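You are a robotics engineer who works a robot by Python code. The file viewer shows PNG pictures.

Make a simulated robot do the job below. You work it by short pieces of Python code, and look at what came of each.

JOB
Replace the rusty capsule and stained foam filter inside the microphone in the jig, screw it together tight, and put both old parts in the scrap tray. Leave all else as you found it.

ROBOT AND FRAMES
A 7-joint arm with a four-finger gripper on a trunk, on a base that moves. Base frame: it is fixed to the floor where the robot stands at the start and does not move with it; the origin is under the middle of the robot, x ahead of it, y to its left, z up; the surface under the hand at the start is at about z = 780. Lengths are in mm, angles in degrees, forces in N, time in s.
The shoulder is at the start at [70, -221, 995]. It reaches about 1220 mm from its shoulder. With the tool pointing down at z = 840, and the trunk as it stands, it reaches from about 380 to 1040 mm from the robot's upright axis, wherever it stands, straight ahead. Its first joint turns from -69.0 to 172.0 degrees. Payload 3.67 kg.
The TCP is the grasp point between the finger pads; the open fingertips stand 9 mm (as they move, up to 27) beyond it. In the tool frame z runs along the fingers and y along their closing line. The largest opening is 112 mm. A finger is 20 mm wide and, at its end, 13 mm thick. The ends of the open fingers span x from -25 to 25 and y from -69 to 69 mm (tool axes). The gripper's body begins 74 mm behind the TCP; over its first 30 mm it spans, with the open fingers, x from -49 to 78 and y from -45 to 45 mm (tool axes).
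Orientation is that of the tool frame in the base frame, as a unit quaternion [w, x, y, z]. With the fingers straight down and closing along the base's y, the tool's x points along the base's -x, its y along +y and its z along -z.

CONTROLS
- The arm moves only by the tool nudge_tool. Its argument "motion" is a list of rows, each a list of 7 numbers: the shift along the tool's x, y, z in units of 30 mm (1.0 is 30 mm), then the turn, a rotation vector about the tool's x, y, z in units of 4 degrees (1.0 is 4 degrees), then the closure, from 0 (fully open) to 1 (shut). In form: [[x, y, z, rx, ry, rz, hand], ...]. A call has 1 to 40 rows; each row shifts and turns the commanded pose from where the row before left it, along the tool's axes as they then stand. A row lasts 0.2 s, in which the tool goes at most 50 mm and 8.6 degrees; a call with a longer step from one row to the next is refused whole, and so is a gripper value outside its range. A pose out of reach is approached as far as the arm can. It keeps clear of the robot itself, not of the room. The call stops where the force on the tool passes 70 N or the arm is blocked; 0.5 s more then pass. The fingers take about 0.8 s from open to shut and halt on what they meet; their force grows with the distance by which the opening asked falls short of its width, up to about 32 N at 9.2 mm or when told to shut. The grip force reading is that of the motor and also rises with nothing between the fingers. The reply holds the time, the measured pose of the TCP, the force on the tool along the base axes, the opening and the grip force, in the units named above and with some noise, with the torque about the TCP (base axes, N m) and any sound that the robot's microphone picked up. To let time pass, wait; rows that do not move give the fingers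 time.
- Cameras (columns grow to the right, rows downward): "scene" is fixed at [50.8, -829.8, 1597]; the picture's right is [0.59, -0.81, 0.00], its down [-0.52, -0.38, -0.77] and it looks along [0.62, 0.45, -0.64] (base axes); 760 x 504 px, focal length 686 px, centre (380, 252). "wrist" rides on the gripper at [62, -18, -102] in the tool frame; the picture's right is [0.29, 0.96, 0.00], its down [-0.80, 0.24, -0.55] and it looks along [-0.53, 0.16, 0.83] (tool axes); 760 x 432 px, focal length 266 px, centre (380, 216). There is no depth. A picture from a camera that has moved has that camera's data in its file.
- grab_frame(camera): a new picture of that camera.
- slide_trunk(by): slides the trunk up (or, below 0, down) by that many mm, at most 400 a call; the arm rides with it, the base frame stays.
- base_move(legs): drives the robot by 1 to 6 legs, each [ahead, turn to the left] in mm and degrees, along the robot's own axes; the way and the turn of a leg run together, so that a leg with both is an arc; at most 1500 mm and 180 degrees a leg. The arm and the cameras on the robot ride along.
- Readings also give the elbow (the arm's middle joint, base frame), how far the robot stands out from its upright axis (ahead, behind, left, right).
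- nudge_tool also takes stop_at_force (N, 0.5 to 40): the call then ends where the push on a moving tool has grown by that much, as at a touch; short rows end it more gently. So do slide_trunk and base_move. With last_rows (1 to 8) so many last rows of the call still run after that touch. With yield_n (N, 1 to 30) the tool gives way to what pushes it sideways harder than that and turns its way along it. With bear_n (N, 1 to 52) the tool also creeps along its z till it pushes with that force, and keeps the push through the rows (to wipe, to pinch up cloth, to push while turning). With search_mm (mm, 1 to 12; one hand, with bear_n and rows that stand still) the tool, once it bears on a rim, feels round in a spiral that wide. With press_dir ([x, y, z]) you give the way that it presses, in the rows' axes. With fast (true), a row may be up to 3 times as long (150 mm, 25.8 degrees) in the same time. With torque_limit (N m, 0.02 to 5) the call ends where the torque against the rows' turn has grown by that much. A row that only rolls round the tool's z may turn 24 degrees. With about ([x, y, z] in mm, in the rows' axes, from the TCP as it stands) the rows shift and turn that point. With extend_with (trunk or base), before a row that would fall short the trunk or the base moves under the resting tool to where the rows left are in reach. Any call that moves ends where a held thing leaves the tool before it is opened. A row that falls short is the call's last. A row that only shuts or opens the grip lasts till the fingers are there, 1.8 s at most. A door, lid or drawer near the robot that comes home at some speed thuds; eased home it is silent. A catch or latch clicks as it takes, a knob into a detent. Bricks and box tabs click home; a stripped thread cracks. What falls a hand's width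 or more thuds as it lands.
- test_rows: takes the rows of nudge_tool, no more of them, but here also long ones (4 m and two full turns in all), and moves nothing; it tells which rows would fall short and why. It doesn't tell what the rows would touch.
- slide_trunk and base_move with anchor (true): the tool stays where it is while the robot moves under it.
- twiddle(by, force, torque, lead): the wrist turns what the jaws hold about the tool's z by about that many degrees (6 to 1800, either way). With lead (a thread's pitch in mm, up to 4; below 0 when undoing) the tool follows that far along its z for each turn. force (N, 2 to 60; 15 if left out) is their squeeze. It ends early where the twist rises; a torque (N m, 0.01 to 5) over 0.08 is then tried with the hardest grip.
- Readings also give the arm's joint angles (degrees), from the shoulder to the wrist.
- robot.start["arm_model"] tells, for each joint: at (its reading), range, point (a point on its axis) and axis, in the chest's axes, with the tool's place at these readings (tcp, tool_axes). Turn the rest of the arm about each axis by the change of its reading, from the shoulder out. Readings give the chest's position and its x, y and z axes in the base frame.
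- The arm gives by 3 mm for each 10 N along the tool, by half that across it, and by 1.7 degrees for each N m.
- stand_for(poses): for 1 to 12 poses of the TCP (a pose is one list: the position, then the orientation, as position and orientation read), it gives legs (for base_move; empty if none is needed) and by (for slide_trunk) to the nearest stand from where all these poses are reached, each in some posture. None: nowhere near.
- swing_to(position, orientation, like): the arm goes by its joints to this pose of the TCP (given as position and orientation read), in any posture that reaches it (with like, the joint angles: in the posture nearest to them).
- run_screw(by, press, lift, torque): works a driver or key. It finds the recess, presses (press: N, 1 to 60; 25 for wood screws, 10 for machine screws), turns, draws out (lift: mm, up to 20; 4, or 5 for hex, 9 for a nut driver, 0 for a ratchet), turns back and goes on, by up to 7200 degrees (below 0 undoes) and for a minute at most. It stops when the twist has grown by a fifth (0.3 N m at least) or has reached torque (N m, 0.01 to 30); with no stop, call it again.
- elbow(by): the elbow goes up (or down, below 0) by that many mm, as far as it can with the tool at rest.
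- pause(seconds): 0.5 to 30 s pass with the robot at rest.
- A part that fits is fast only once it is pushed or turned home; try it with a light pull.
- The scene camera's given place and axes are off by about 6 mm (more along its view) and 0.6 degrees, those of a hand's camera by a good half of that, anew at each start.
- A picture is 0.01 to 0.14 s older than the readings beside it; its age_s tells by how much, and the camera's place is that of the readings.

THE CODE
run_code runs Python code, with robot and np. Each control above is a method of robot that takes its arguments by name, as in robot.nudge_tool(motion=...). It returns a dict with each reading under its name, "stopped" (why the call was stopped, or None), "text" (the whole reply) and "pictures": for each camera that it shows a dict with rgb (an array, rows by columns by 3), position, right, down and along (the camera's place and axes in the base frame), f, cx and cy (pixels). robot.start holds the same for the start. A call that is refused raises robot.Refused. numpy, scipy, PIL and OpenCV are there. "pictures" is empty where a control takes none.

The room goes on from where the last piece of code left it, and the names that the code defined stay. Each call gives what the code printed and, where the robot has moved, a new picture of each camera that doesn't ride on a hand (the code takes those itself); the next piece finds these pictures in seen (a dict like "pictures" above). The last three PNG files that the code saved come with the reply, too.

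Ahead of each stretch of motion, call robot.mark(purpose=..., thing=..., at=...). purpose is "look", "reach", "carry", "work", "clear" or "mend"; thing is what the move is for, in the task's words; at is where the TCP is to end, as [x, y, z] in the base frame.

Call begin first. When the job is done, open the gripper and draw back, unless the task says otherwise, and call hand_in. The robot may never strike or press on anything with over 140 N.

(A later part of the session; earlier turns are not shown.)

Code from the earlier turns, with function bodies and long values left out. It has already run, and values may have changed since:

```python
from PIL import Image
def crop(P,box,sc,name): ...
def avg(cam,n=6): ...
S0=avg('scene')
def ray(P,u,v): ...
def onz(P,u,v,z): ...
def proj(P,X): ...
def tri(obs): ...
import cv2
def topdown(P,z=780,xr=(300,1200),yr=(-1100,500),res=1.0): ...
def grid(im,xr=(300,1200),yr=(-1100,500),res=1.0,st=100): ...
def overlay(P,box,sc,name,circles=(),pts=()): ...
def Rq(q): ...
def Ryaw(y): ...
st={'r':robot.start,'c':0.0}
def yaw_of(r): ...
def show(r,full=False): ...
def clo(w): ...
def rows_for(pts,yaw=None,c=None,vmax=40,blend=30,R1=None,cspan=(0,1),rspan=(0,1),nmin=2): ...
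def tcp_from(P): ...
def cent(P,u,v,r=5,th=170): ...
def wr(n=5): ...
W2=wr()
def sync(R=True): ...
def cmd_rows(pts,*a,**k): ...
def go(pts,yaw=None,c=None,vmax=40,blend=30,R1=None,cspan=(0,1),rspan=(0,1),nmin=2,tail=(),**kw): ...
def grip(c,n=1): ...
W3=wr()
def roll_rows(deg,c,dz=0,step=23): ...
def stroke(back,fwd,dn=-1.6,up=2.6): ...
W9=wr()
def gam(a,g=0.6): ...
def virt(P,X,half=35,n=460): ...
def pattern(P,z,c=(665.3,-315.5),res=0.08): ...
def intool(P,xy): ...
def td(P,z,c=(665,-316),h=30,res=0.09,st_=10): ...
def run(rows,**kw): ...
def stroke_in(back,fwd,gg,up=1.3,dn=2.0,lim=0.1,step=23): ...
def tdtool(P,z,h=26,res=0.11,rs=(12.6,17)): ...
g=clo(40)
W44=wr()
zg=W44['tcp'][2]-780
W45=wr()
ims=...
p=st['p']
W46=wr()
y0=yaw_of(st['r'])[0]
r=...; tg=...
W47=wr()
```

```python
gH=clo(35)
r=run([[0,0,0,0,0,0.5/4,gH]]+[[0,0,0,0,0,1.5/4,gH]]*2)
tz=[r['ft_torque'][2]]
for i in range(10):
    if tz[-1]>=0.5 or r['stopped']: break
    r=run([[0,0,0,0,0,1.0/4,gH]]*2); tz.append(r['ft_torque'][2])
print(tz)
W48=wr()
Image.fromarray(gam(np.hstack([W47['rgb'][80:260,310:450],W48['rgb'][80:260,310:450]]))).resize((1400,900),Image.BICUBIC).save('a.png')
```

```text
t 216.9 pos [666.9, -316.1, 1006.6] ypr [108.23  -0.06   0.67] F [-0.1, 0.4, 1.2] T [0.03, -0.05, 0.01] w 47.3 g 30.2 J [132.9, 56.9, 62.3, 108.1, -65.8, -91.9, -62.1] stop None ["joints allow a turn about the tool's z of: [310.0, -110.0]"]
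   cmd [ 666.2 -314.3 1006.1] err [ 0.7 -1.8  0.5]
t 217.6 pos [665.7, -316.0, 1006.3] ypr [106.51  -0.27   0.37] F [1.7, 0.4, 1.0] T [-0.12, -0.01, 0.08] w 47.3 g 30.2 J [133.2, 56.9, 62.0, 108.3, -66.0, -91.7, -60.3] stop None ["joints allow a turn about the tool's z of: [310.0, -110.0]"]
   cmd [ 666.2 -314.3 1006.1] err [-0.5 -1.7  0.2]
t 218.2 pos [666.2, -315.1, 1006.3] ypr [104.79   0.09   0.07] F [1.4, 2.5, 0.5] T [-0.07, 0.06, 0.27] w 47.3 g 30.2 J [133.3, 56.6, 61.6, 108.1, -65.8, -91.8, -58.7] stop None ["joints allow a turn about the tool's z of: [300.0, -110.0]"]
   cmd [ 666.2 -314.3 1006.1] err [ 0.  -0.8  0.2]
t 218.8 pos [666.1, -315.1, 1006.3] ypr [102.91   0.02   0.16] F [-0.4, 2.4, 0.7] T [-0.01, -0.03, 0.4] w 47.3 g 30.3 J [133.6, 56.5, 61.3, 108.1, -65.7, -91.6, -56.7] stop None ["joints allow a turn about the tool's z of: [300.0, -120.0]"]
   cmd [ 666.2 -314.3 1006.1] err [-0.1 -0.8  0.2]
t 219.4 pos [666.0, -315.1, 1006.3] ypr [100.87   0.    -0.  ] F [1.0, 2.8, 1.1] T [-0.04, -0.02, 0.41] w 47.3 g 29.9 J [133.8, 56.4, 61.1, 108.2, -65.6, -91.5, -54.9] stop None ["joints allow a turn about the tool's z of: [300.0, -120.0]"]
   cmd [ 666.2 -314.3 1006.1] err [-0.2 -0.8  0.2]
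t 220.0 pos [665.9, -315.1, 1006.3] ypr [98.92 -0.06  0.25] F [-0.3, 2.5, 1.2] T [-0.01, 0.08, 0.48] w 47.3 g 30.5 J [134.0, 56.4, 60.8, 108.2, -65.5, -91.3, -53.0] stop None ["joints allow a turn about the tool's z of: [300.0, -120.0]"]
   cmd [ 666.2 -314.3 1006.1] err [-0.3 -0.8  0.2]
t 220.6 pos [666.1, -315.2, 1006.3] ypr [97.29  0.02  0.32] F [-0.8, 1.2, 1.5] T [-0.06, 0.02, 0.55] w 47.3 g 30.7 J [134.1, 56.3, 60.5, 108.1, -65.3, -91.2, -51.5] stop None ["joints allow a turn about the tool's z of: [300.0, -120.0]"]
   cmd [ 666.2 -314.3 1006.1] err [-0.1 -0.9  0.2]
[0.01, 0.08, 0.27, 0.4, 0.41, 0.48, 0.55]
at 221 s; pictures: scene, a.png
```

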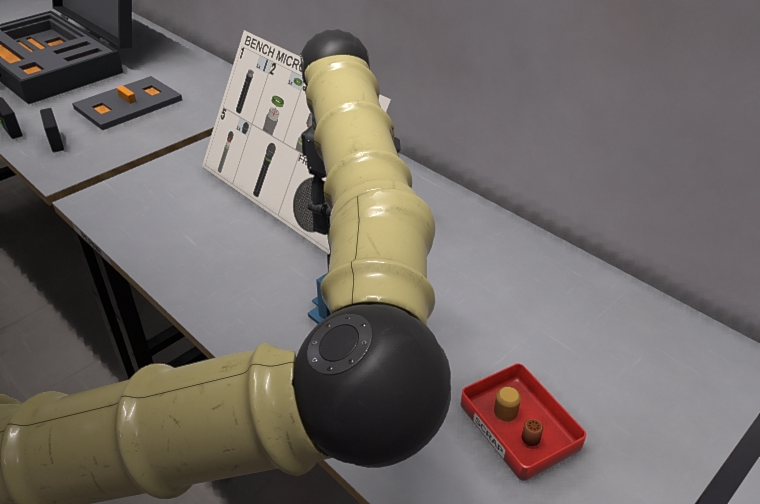

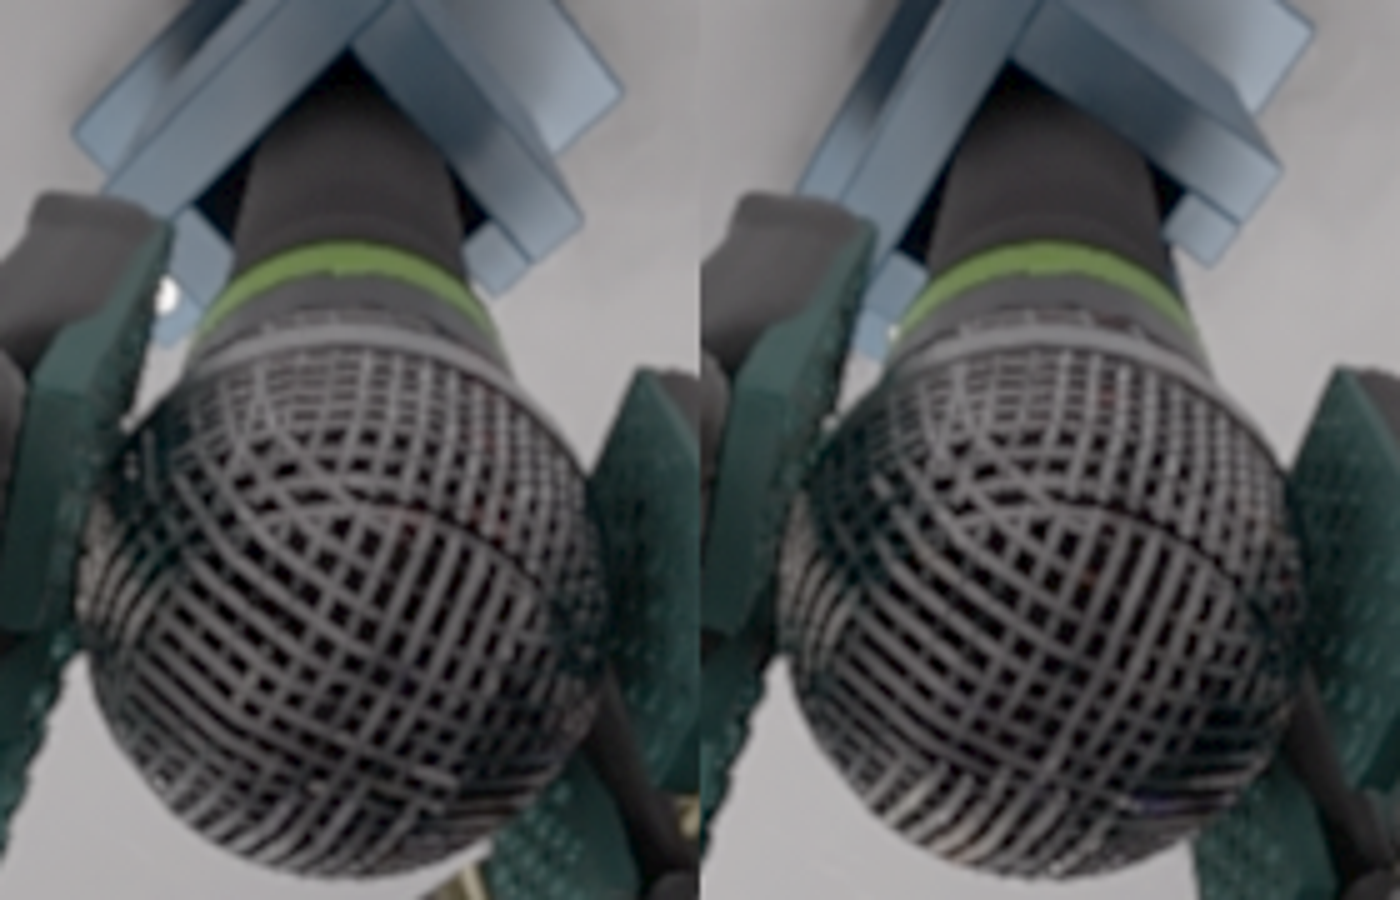

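```python
for i in range(5):
    r=run([[0,0,0,0,0,0.9/4,gH]]); tz.append(r['ft_torque'][2])
    if tz[-1]>=0.68 or tz[-1]<0.3 or r['stopped']: break
print(tz)
```

```text
t 221.1 pos [666.1, -315.3, 1006.3] ypr [96.16  0.19  0.48] F [1.8, 3.7, 1.2] T [0.03, -0.05, 0.57] w 47.3 g 29.7 J [134.2, 56.4, 60.4, 108.0, -65.2, -91.1, -50.5] stop None ["joints allow a turn about the tool's z of: [300.0, -120.0]"]
   cmd [ 666.2 -314.3 1006.1] err [-0.1 -1.   0.2]
t 221.5 pos [666.0, -315.2, 1006.3] ypr [95.51 -0.05  0.57] F [0.9, -0.6, 2.1] T [0.01, -0.03, 0.53] w 47.3 g 29.9 J [134.3, 56.3, 60.3, 108.1, -65.1, -91.0, -49.8] stop None ["joints allow a turn about the tool's z of: [290.0, -120.0]"]
   cmd [ 666.2 -314.3 1006.1] err [-0.2 -0.9  0.2]
t 221.9 pos [665.8, -315.2, 1006.3] ypr [94.46  0.02  0.49] F [1.5, 4.0, 0.9] T [0.03, 0.0, 0.55] w 47.3 g 29.8 J [134.5, 56.4, 60.1, 108.1, -65.1, -90.9, -48.8] stop None ["joints allow a turn about the tool's z of: [290.0, -130.0]"]
   cmd [ 666.2 -314.3 1006.1] err [-0.4 -0.9  0.2]
t 222.3 pos [666.0, -315.8, 1007.1] ypr [92.59  0.1   0.73] F [0.5, 0.6, 1.2] T [0.0, 0.01, 0.13] w 46.4 g 28.4 J [134.6, 56.4, 59.9, 108.1, -65.0, -90.8, -47.1] stop None ["joints allow a turn about the tool's z of: [290.0, -130.0]"]
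   cmd [ 666.2 -314.3 1006.1] err [-0.2 -1.5  1. ]
[0.01, 0.08, 0.27, 0.4, 0.41, 0.48, 0.55, 0.57, 0.53, 0.55, 0.13]
at 222 s; pictures: scene
```

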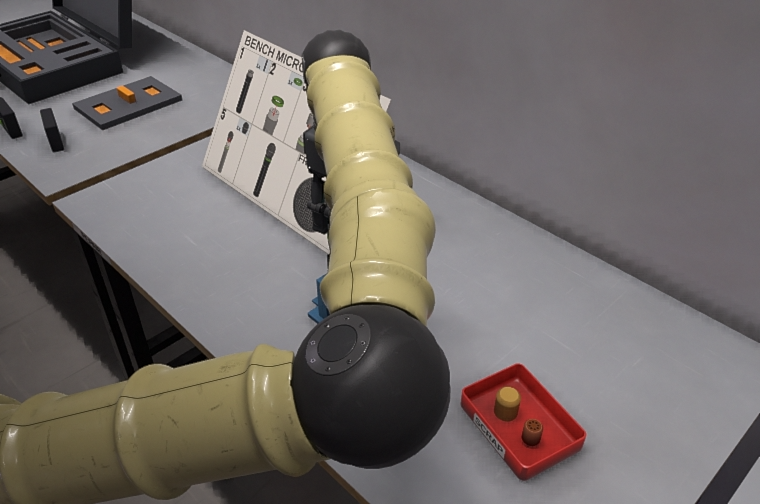

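```python
print(st['r']['text'])
W49=wr(8)
Image.fromarray(gam(np.hstack([W48['rgb'][80:260,310:450],W49['rgb'][80:260,310:450]]))).resize((1400,900),Image.BICUBIC).save('a.png')
def meshtop(P):
    return tdtool(P,1022,h=22,res=0.1,rs=())
def rel(A,B):
    a=meshtop(A).mean(2).astype(np.float32); b=meshtop(B).mean(2).astype(np.float32)
    a-=cv2.GaussianBlur(a,(0,0),20); b-=cv2.GaussianBlur(b,(0,0),20)
    m=np.zeros(a.shape,np.uint8); cv2.circle(m,(220,220),150,1,-1)
    best=None
    for a0 in (-4,-2,0,2,4):
        for tx in (-8,0,8):
          for ty in (-8,0,8):
            M=cv2.getRotationMatrix2D((220,220),a0,1).astype(np.float32); M[:,2]+=(tx,ty)
            try: cc,M=cv2.findTransformECC(a,b,M,cv2.MOTION_EUCLIDEAN,(3,40,1e-5),m,5)
            except Exception: continue
            if best is None or cc>best[0]: best=(cc,np.degrees(np.arctan2(M[1,0],M[0,0])),(M@[220,220,1]-220)*0.1)
    return best
print(rel(W47,W48),rel(W48,W49))
Image.fromarray(np.hstack([meshtop(P) for P in (W47,W48,W49)])).save('b.png')
```

```text
t: 222.3
position: [666.0, -315.8, 1007.1]
orientation: [-0.004, 0.723, -0.691, -0.005]
ft_force: [0.5, 0.6, 1.2]
ft_torque: [0.0, 0.01, 0.13]
width: 46.4
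grasp_force: 28.4
joint angles: [134.6, 56.4, 59.9, 108.1, -65.0, -90.8, -47.1]
elbow: [305.8, -635.9, 1204.2]
joints allow a turn about the tool's z of: [290.0, -130.0]
trunk travel left (down, up): [-442.0, 398.0]
robot x, y, heading: [0.1, 0.8, -0.0]
stands out: [722.0, 280.0, 300.0, 732.0]
chest position: [-0.3, -2.4, 995.3]
chest axes: [[1.0, -0.0002, -0.0001], [0.0002, 1.0, 0.0006], [0.0001, -0.0006, 1.0]]
(0.8906464105888928, np.float32(-0.49605793), array([0.1 , 0.23])) (0.8228202104499732, np.float32(-3.3535302), array([-0.03,  1.81]))
at 222 s; pictures: a.png, b.png
```

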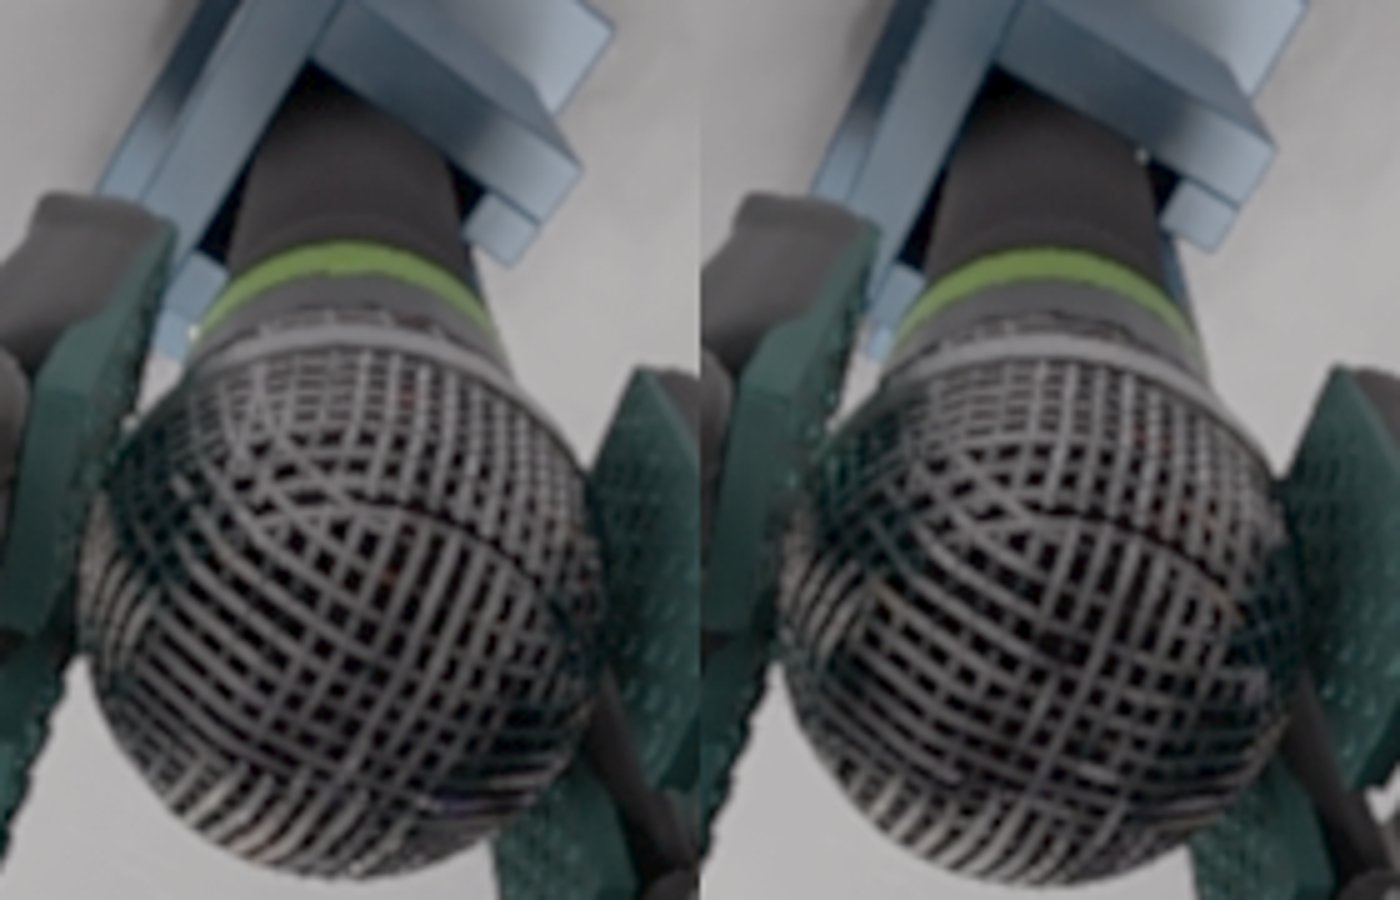

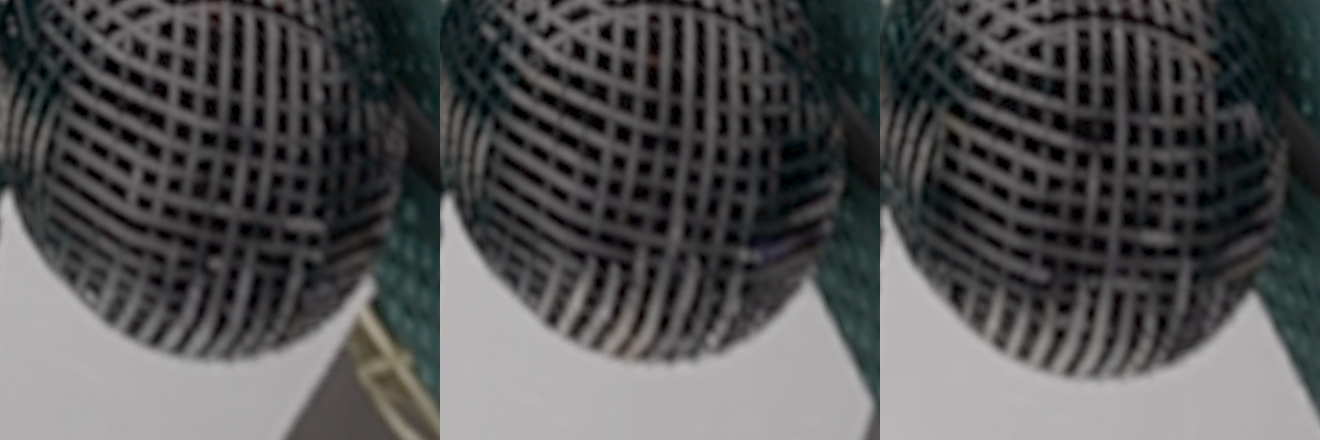

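```python
y49=yaw_of(st['r'])[0]
for i in range(5):
    r=run([[0,0,0,0,0,1.0/4,1.0]]); tz.append(r['ft_torque'][2])
    Wx=wr(); print('  hand',round(y49-yaw_of(r)[0],2),'slip',rel(W49,Wx))
    if tz[-1]>=0.6 or r['stopped'] or (i and tz[-1]<tz[-2]-0.15): break
print(tz)
```

```text
t 222.7 pos [665.7, -315.9, 1007.1] ypr [91.78 -0.24  0.41] F [0.9, -2.3, 1.9] T [-0.09, -0.1, 0.3] w 46.4 g 28.1 J [134.8, 56.3, 59.7, 108.2, -65.2, -90.8, -46.2] stop None ["joints allow a turn about the tool's z of: [290.0, -130.0]"]
   cmd [ 666.2 -314.3 1006.1] err [-0.5 -1.6  1. ]
  hand 0.81 slip (0.8879109988063513, np.float32(-0.6671304), array([-0.19,  0.05]))
t 223.2 pos [665.8, -316.0, 1007.1] ypr [91.3   0.    0.16] F [-1.4, -3.2, 0.0] T [-0.03, -0.04, 0.37] w 46.4 g 27.9 J [134.9, 56.3, 59.6, 108.2, -65.2, -90.7, -45.6] stop None ["joints allow a turn about the tool's z of: [290.0, -130.0]"]
   cmd [ 666.2 -314.3 1006.1] err [-0.4 -1.7  1. ]
  hand 1.3 slip (0.8413979025445064, np.float32(-1.0619912), array([-0.25,  0.25]))
t 223.7 pos [665.8, -316.1, 1007.1] ypr [90.32 -0.16  0.32] F [-0.4, -3.0, 1.4] T [-0.04, 0.02, 0.44] w 46.4 g 27.4 J [135.0, 56.2, 59.4, 108.2, -65.1, -90.7, -44.7] stop None ["joints allow a turn about the tool's z of: [290.0, -130.0]"]
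   cmd [ 666.2 -314.3 1006.1] err [-0.4 -1.8  1. ]
  hand 2.27 slip (0.8535268802638145, np.float32(-1.9734263), array([-0.32,  0.31]))
t 224.1 pos [665.9, -316.1, 1007.1] ypr [89.68 -0.    0.16] F [-1.7, -3.1, 0.6] T [-0.08, 0.03, 0.43] w 46.4 g 27.6 J [135.1, 56.1, 59.3, 108.2, -65.1, -90.7, -44.0] stop None ["joints allow a turn about the tool's z of: [290.0, -130.0]"]
   cmd [ 666.2 -314.3 1006.1] err [-0.3 -1.8  1. ]
  hand 2.92 slip (0.8448877195132478, np.float32(-2.5882182), array([-0.36,  0.3 ]))
t 224.5 pos [665.9, -315.8, 1007.1] ypr [88.06 -0.    0.16] F [-2.0, -1.6, -0.4] T [-0.04, 0.03, 0.32] w 46.0 g 27.8 J [135.3, 56.0, 59.1, 108.2, -65.0, -90.6, -42.6] stop None ["joints allow a turn about the tool's z of: [290.0, -130.0]"]
   cmd [ 666.2 -314.3 1006.1] err [-0.3 -1.5  1. ]
  hand 4.54 slip (0.8238823130836138, np.float32(-3.8876607), array([-0.43, -0.02]))
[0.01, 0.08, 0.27, 0.4, 0.41, 0.48, 0.55, 0.57, 0.53, 0.55, 0.13, 0.3, 0.37, 0.44, 0.43, 0.32]
at 224 s; pictures: scene
```

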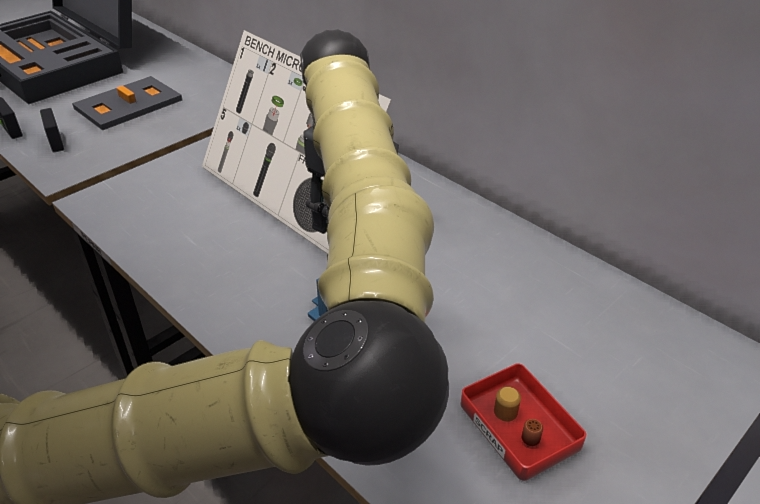

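```python
W50=wr(8)
def sph(P,c,zc,R=24.5,h=15,res=0.08):
    s=np.arange(-h,h,res); X,Y=np.meshgrid(-s,-s,indexing='ij'); Z=zc+np.sqrt(np.clip(R*R-X*X-Y*Y,0,None))
    uv=proj(P,np.stack([X+c[0],Y+c[1],Z],-1)).astype(np.float32)
    return cv2.remap(P['rgb'],uv[...,0]-.5,uv[...,1]-.5,cv2.INTER_CUBIC)
def ori(im):
    a=im.mean(2).astype(np.float32); a=cv2.GaussianBlur(a,(0,0),2)-cv2.GaussianBlur(a,(0,0),20); n=a.shape[0]
    gy,gx=np.gradient(a); yy,xx=np.mgrid[:n,:n]; w=np.exp(-((yy-n/2)**2+(xx-n/2)**2)/(2*(n/5)**2))
    z=(-gy-1j*gx); return np.degrees(np.angle((w*z**4/(abs(z)**2+1e-9)).sum()))/4%90
ims=[]
for nm,P,zt in (('orig',W2,1027.5),('engage',W46,1030.7),('first stop',W47,1027.5),('W48',W48,1027.5),('W49',W49,1027.5),('now',W50,1027.5)):
    im=sph(P,P['tcp'][:2] if nm!='orig' else (667,-317.5),zt-24.5); print(nm,round(ori(im),1)); ims.append(gam(im))
Image.fromarray(np.vstack([np.hstack(ims[:3]),np.hstack(ims[3:])])).save('a.png')
```

```text
orig 82.8
engage 13.3
first stop 8.0
W48 84.9
W49 86.0
now 85.8
at 224 s; pictures: a.png
```

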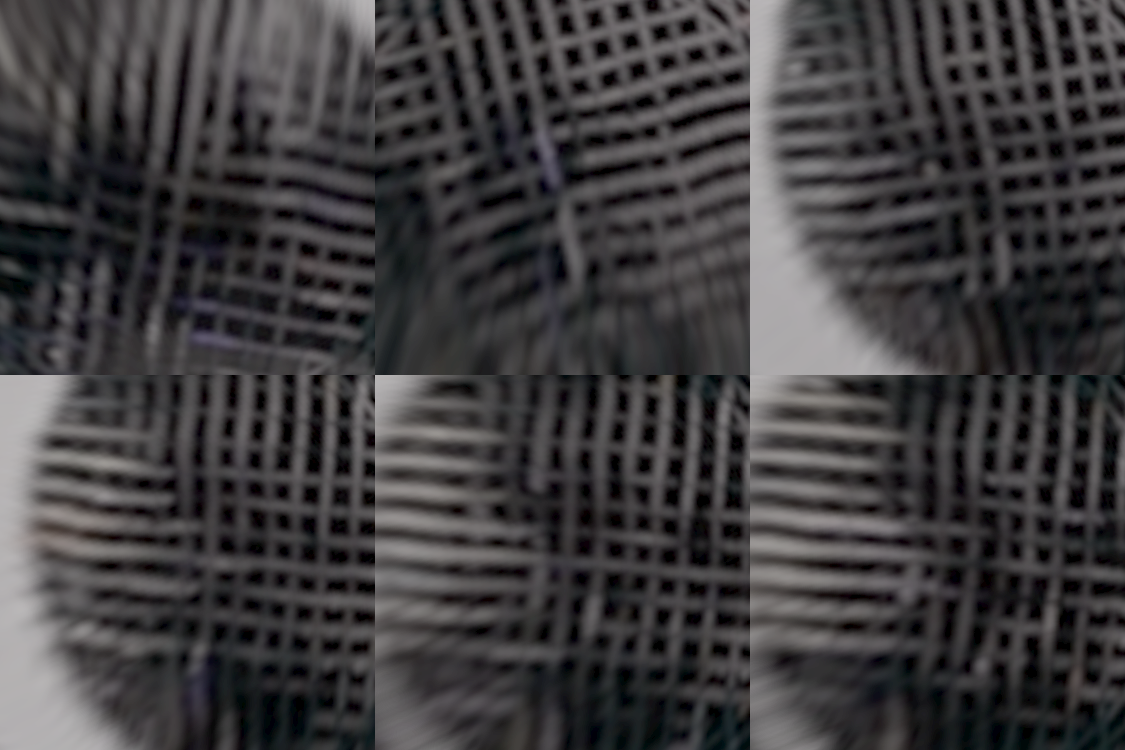

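```python
prev=W50
for i in range(5):
    yp=yaw_of(st['r'])[0]
    r=run([[0,0,0,0,0,1.25/4,1.0]]*2); tz.append(r['ft_torque'][2])
    Wx=wr(); print('  hand',round(yp-yaw_of(r)[0],2),'slip',rel(prev,Wx),'mesh',round(ori(sph(Wx,Wx['tcp'][:2],1003)),1)); prev=Wx
    if tz[-1]>=0.6 or r['stopped']: break
print(tz)
```

```text
t 225.1 pos [665.9, -315.8, 1007.2] ypr [85.7  -0.08  0.08] F [0.2, -1.2, 0.6] T [-0.01, -0.04, 0.44] w 46.0 g 27.1 J [135.0, 56.1, 59.6, 108.1, -65.1, -91.0, -40.0] stop None ["joints allow a turn about the tool's z of: [280.0, -130.0]"]
   cmd [ 666.2 -314.3 1006.1] err [-0.3 -1.5  1.1]
  hand 2.35 slip (0.8437061982862212, np.float32(-2.395873), array([-0.05, -0.13])) mesh 85.3
t 225.8 pos [665.7, -315.8, 1007.2] ypr [83.35 -0.09  0.08] F [1.0, -1.5, 2.4] T [0.0, -0.07, 0.5] w 46.0 g 27.7 J [135.3, 56.1, 59.3, 108.2, -65.0, -90.8, -37.8] stop None ["joints allow a turn about the tool's z of: [280.0, -140.0]"]
   cmd [ 666.2 -314.3 1006.1] err [-0.5 -1.5  1.1]
  hand 2.35 slip (0.8473227277910104, np.float32(-2.019553), array([-0.13,  0.08])) mesh 85.4
t 226.4 pos [663.8, -316.1, 1007.2] ypr [81.08 -0.26  0.22] F [1.3, -1.3, 1.4] T [-0.02, -0.02, 0.53] w 46.5 g 27.9 J [135.6, 56.1, 58.9, 108.3, -65.0, -90.6, -35.5] stop None ["joints allow a turn about the tool's z of: [280.0, -140.0]"]
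   cmd [ 666.2 -314.3 1006.1] err [-2.4 -1.8  1.1]
  hand 2.27 slip (0.8660987956668368, np.float32(-1.9469278), array([-0.08,  0.07])) mesh 84.6
t 227.1 pos [664.1, -316.4, 1007.1] ypr [78.48  0.02  0.57] F [-1.2, -0.3, 1.3] T [0.0, 0.06, 0.65] w 46.5 g 27.6 J [135.8, 56.0, 58.6, 108.0, -64.5, -90.3, -33.3] stop None ["joints allow a turn about the tool's z of: [280.0, -140.0]"]
   cmd [ 666.2 -314.3 1006.1] err [-2.1 -2.1  1. ]
  hand 2.6 slip (0.8748306491926788, np.float32(-1.4423776), array([0.13, 0.39])) mesh 83.8
[0.01, 0.08, 0.27, 0.4, 0.41, 0.48, 0.55, 0.57, 0.53, 0.55, 0.13, 0.3, 0.37, 0.44, 0.43, 0.32, 0.44, 0.5, 0.53, 0.65]
at 227 s; pictures: scene
```

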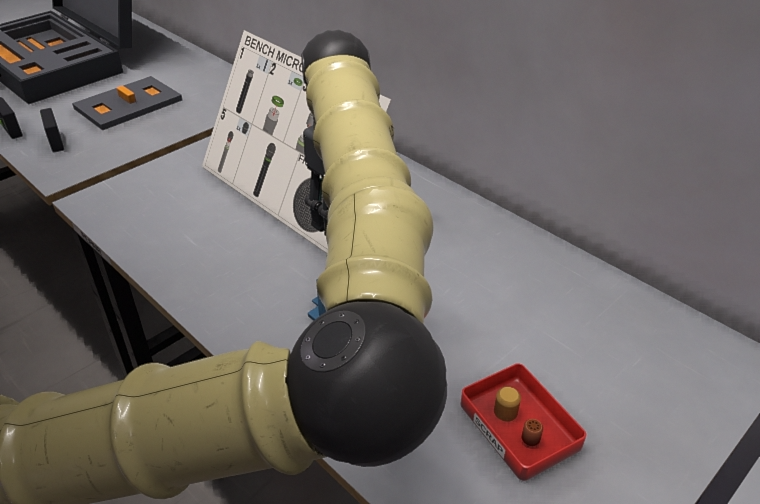

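```python
robot.mark(purpose='clear',thing='microphone grille',at=[590,-475,1130])
run([[0,0,0,0,0,-1.5/4,1.0],[0,0,0,0,0,0,clo(66)]])
r=go([[666.2,-314.5,1115],[590,-475,1130]],c=0.0,blend=40,cspan=(0.1,0.9))
S60=avg('scene'); W60=wr()
Image.fromarray(np.hstack([S0['rgb'][180:350,300:390],S60['rgb'][180:350,300:390]])).resize((1260,1190),Image.BICUBIC).save('a.png')
crop(W60,(0,0,760,432),2,'b.png')
```

```text
t 227.7 pos [665.8, -317.0, 1007.2] ypr [79.13 -0.1   0.23] F [-0.1, 0.3, -0.4] T [0.0, -0.02, -0.01] w 66.1 g 0.1 J [135.9, 56.0, 58.5, 108.3, -64.8, -90.3, -33.6] stop None ["joints allow a turn about the tool's z of: [280.0, -140.0]"]
   cmd [ 666.2 -314.3 1006.1] err [-0.4 -2.7  1.1]
t 230.0 pos [591.5, -477.5, 1131.8] ypr [78.96  0.19  0.59] F [-0.4, 0.6, 0.0] T [0.0, 0.0, 0.0] w 111.5 g 0.0 J [148.8, 68.3, 59.6, 102.4, -64.2, -110.1, -45.8] stop None ["joints allow a turn about the tool's z of: [220.0, -120.0]"]
   cmd [ 590. -475. 1130.] err [ 1.5 -2.5  1.8]
at 230 s; pictures: scene, a.png, b.png
```

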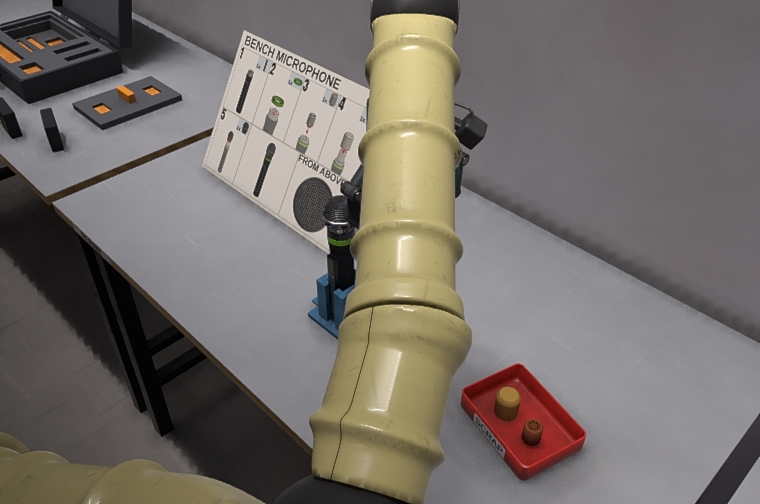

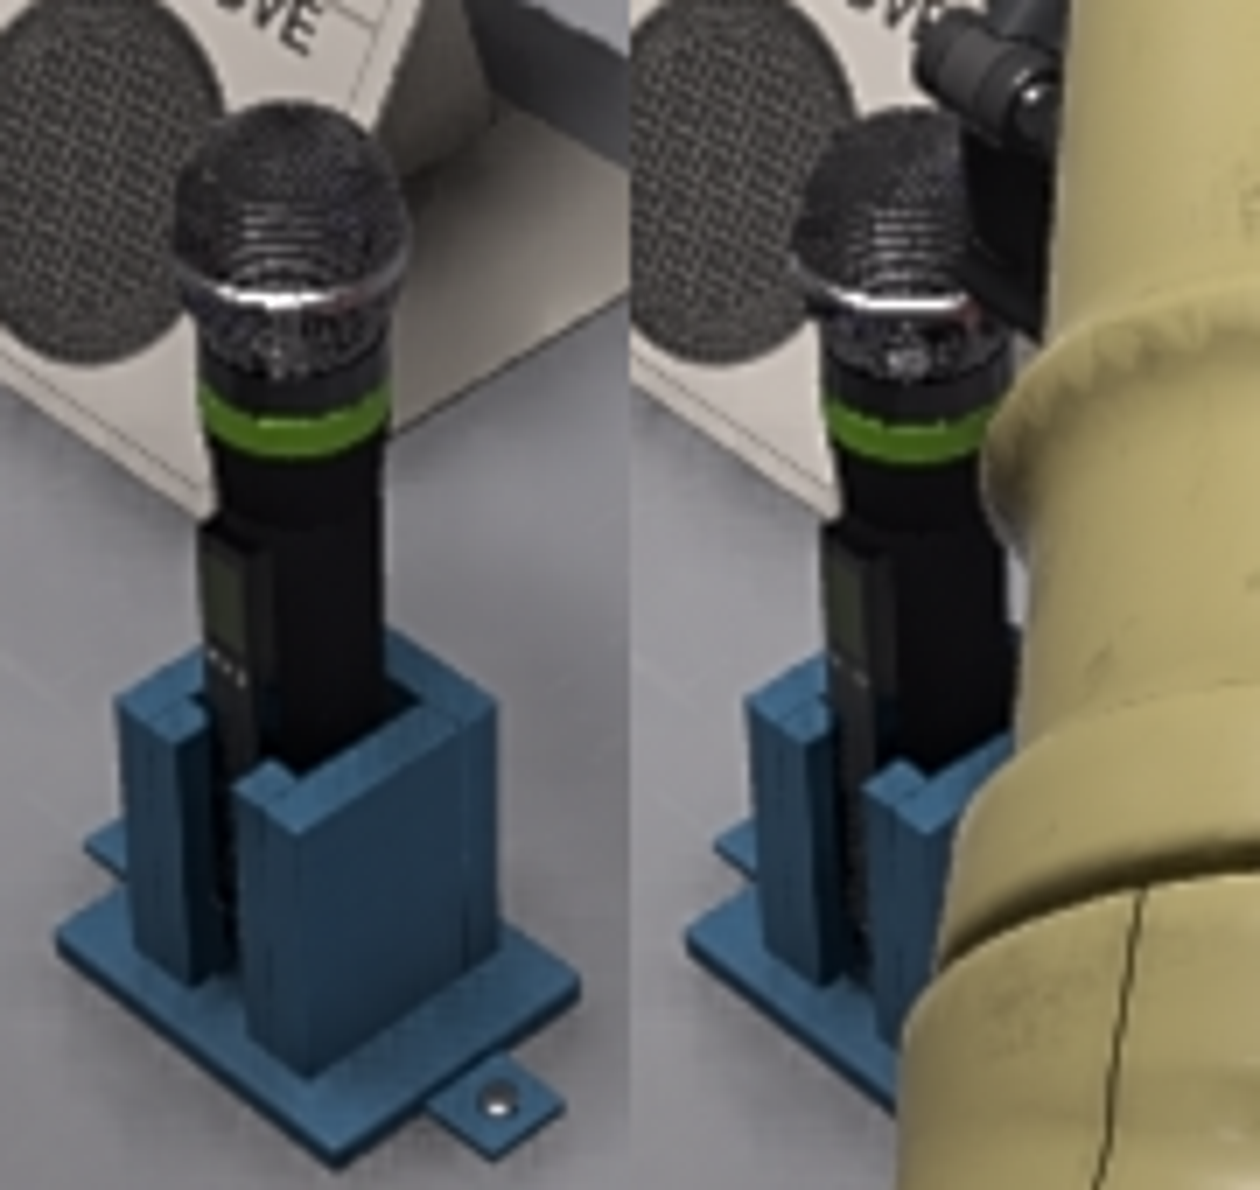

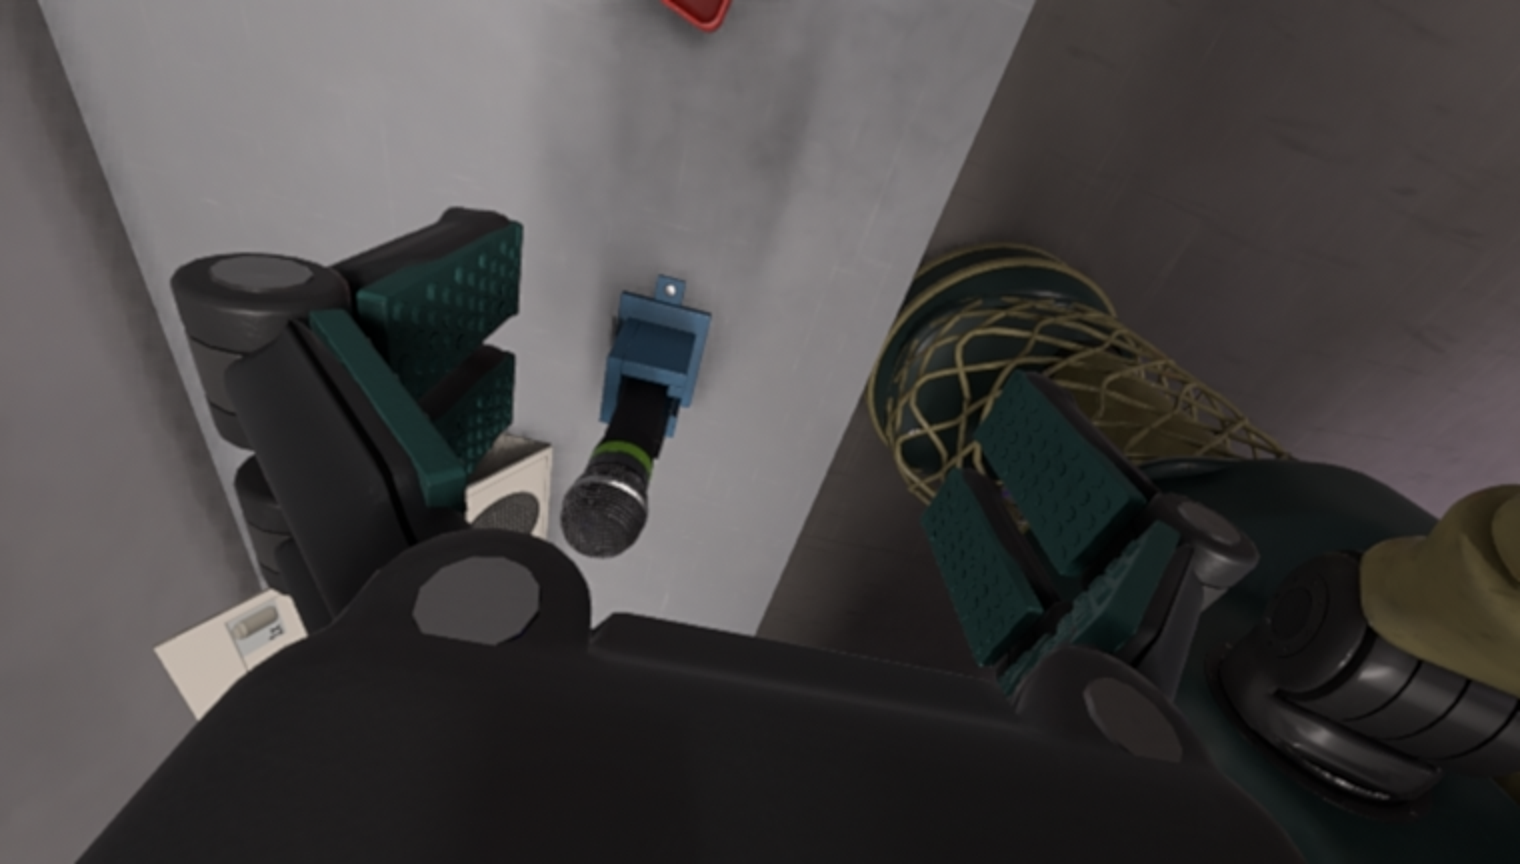

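Request:
hand_in()

```text
Handed in.
```

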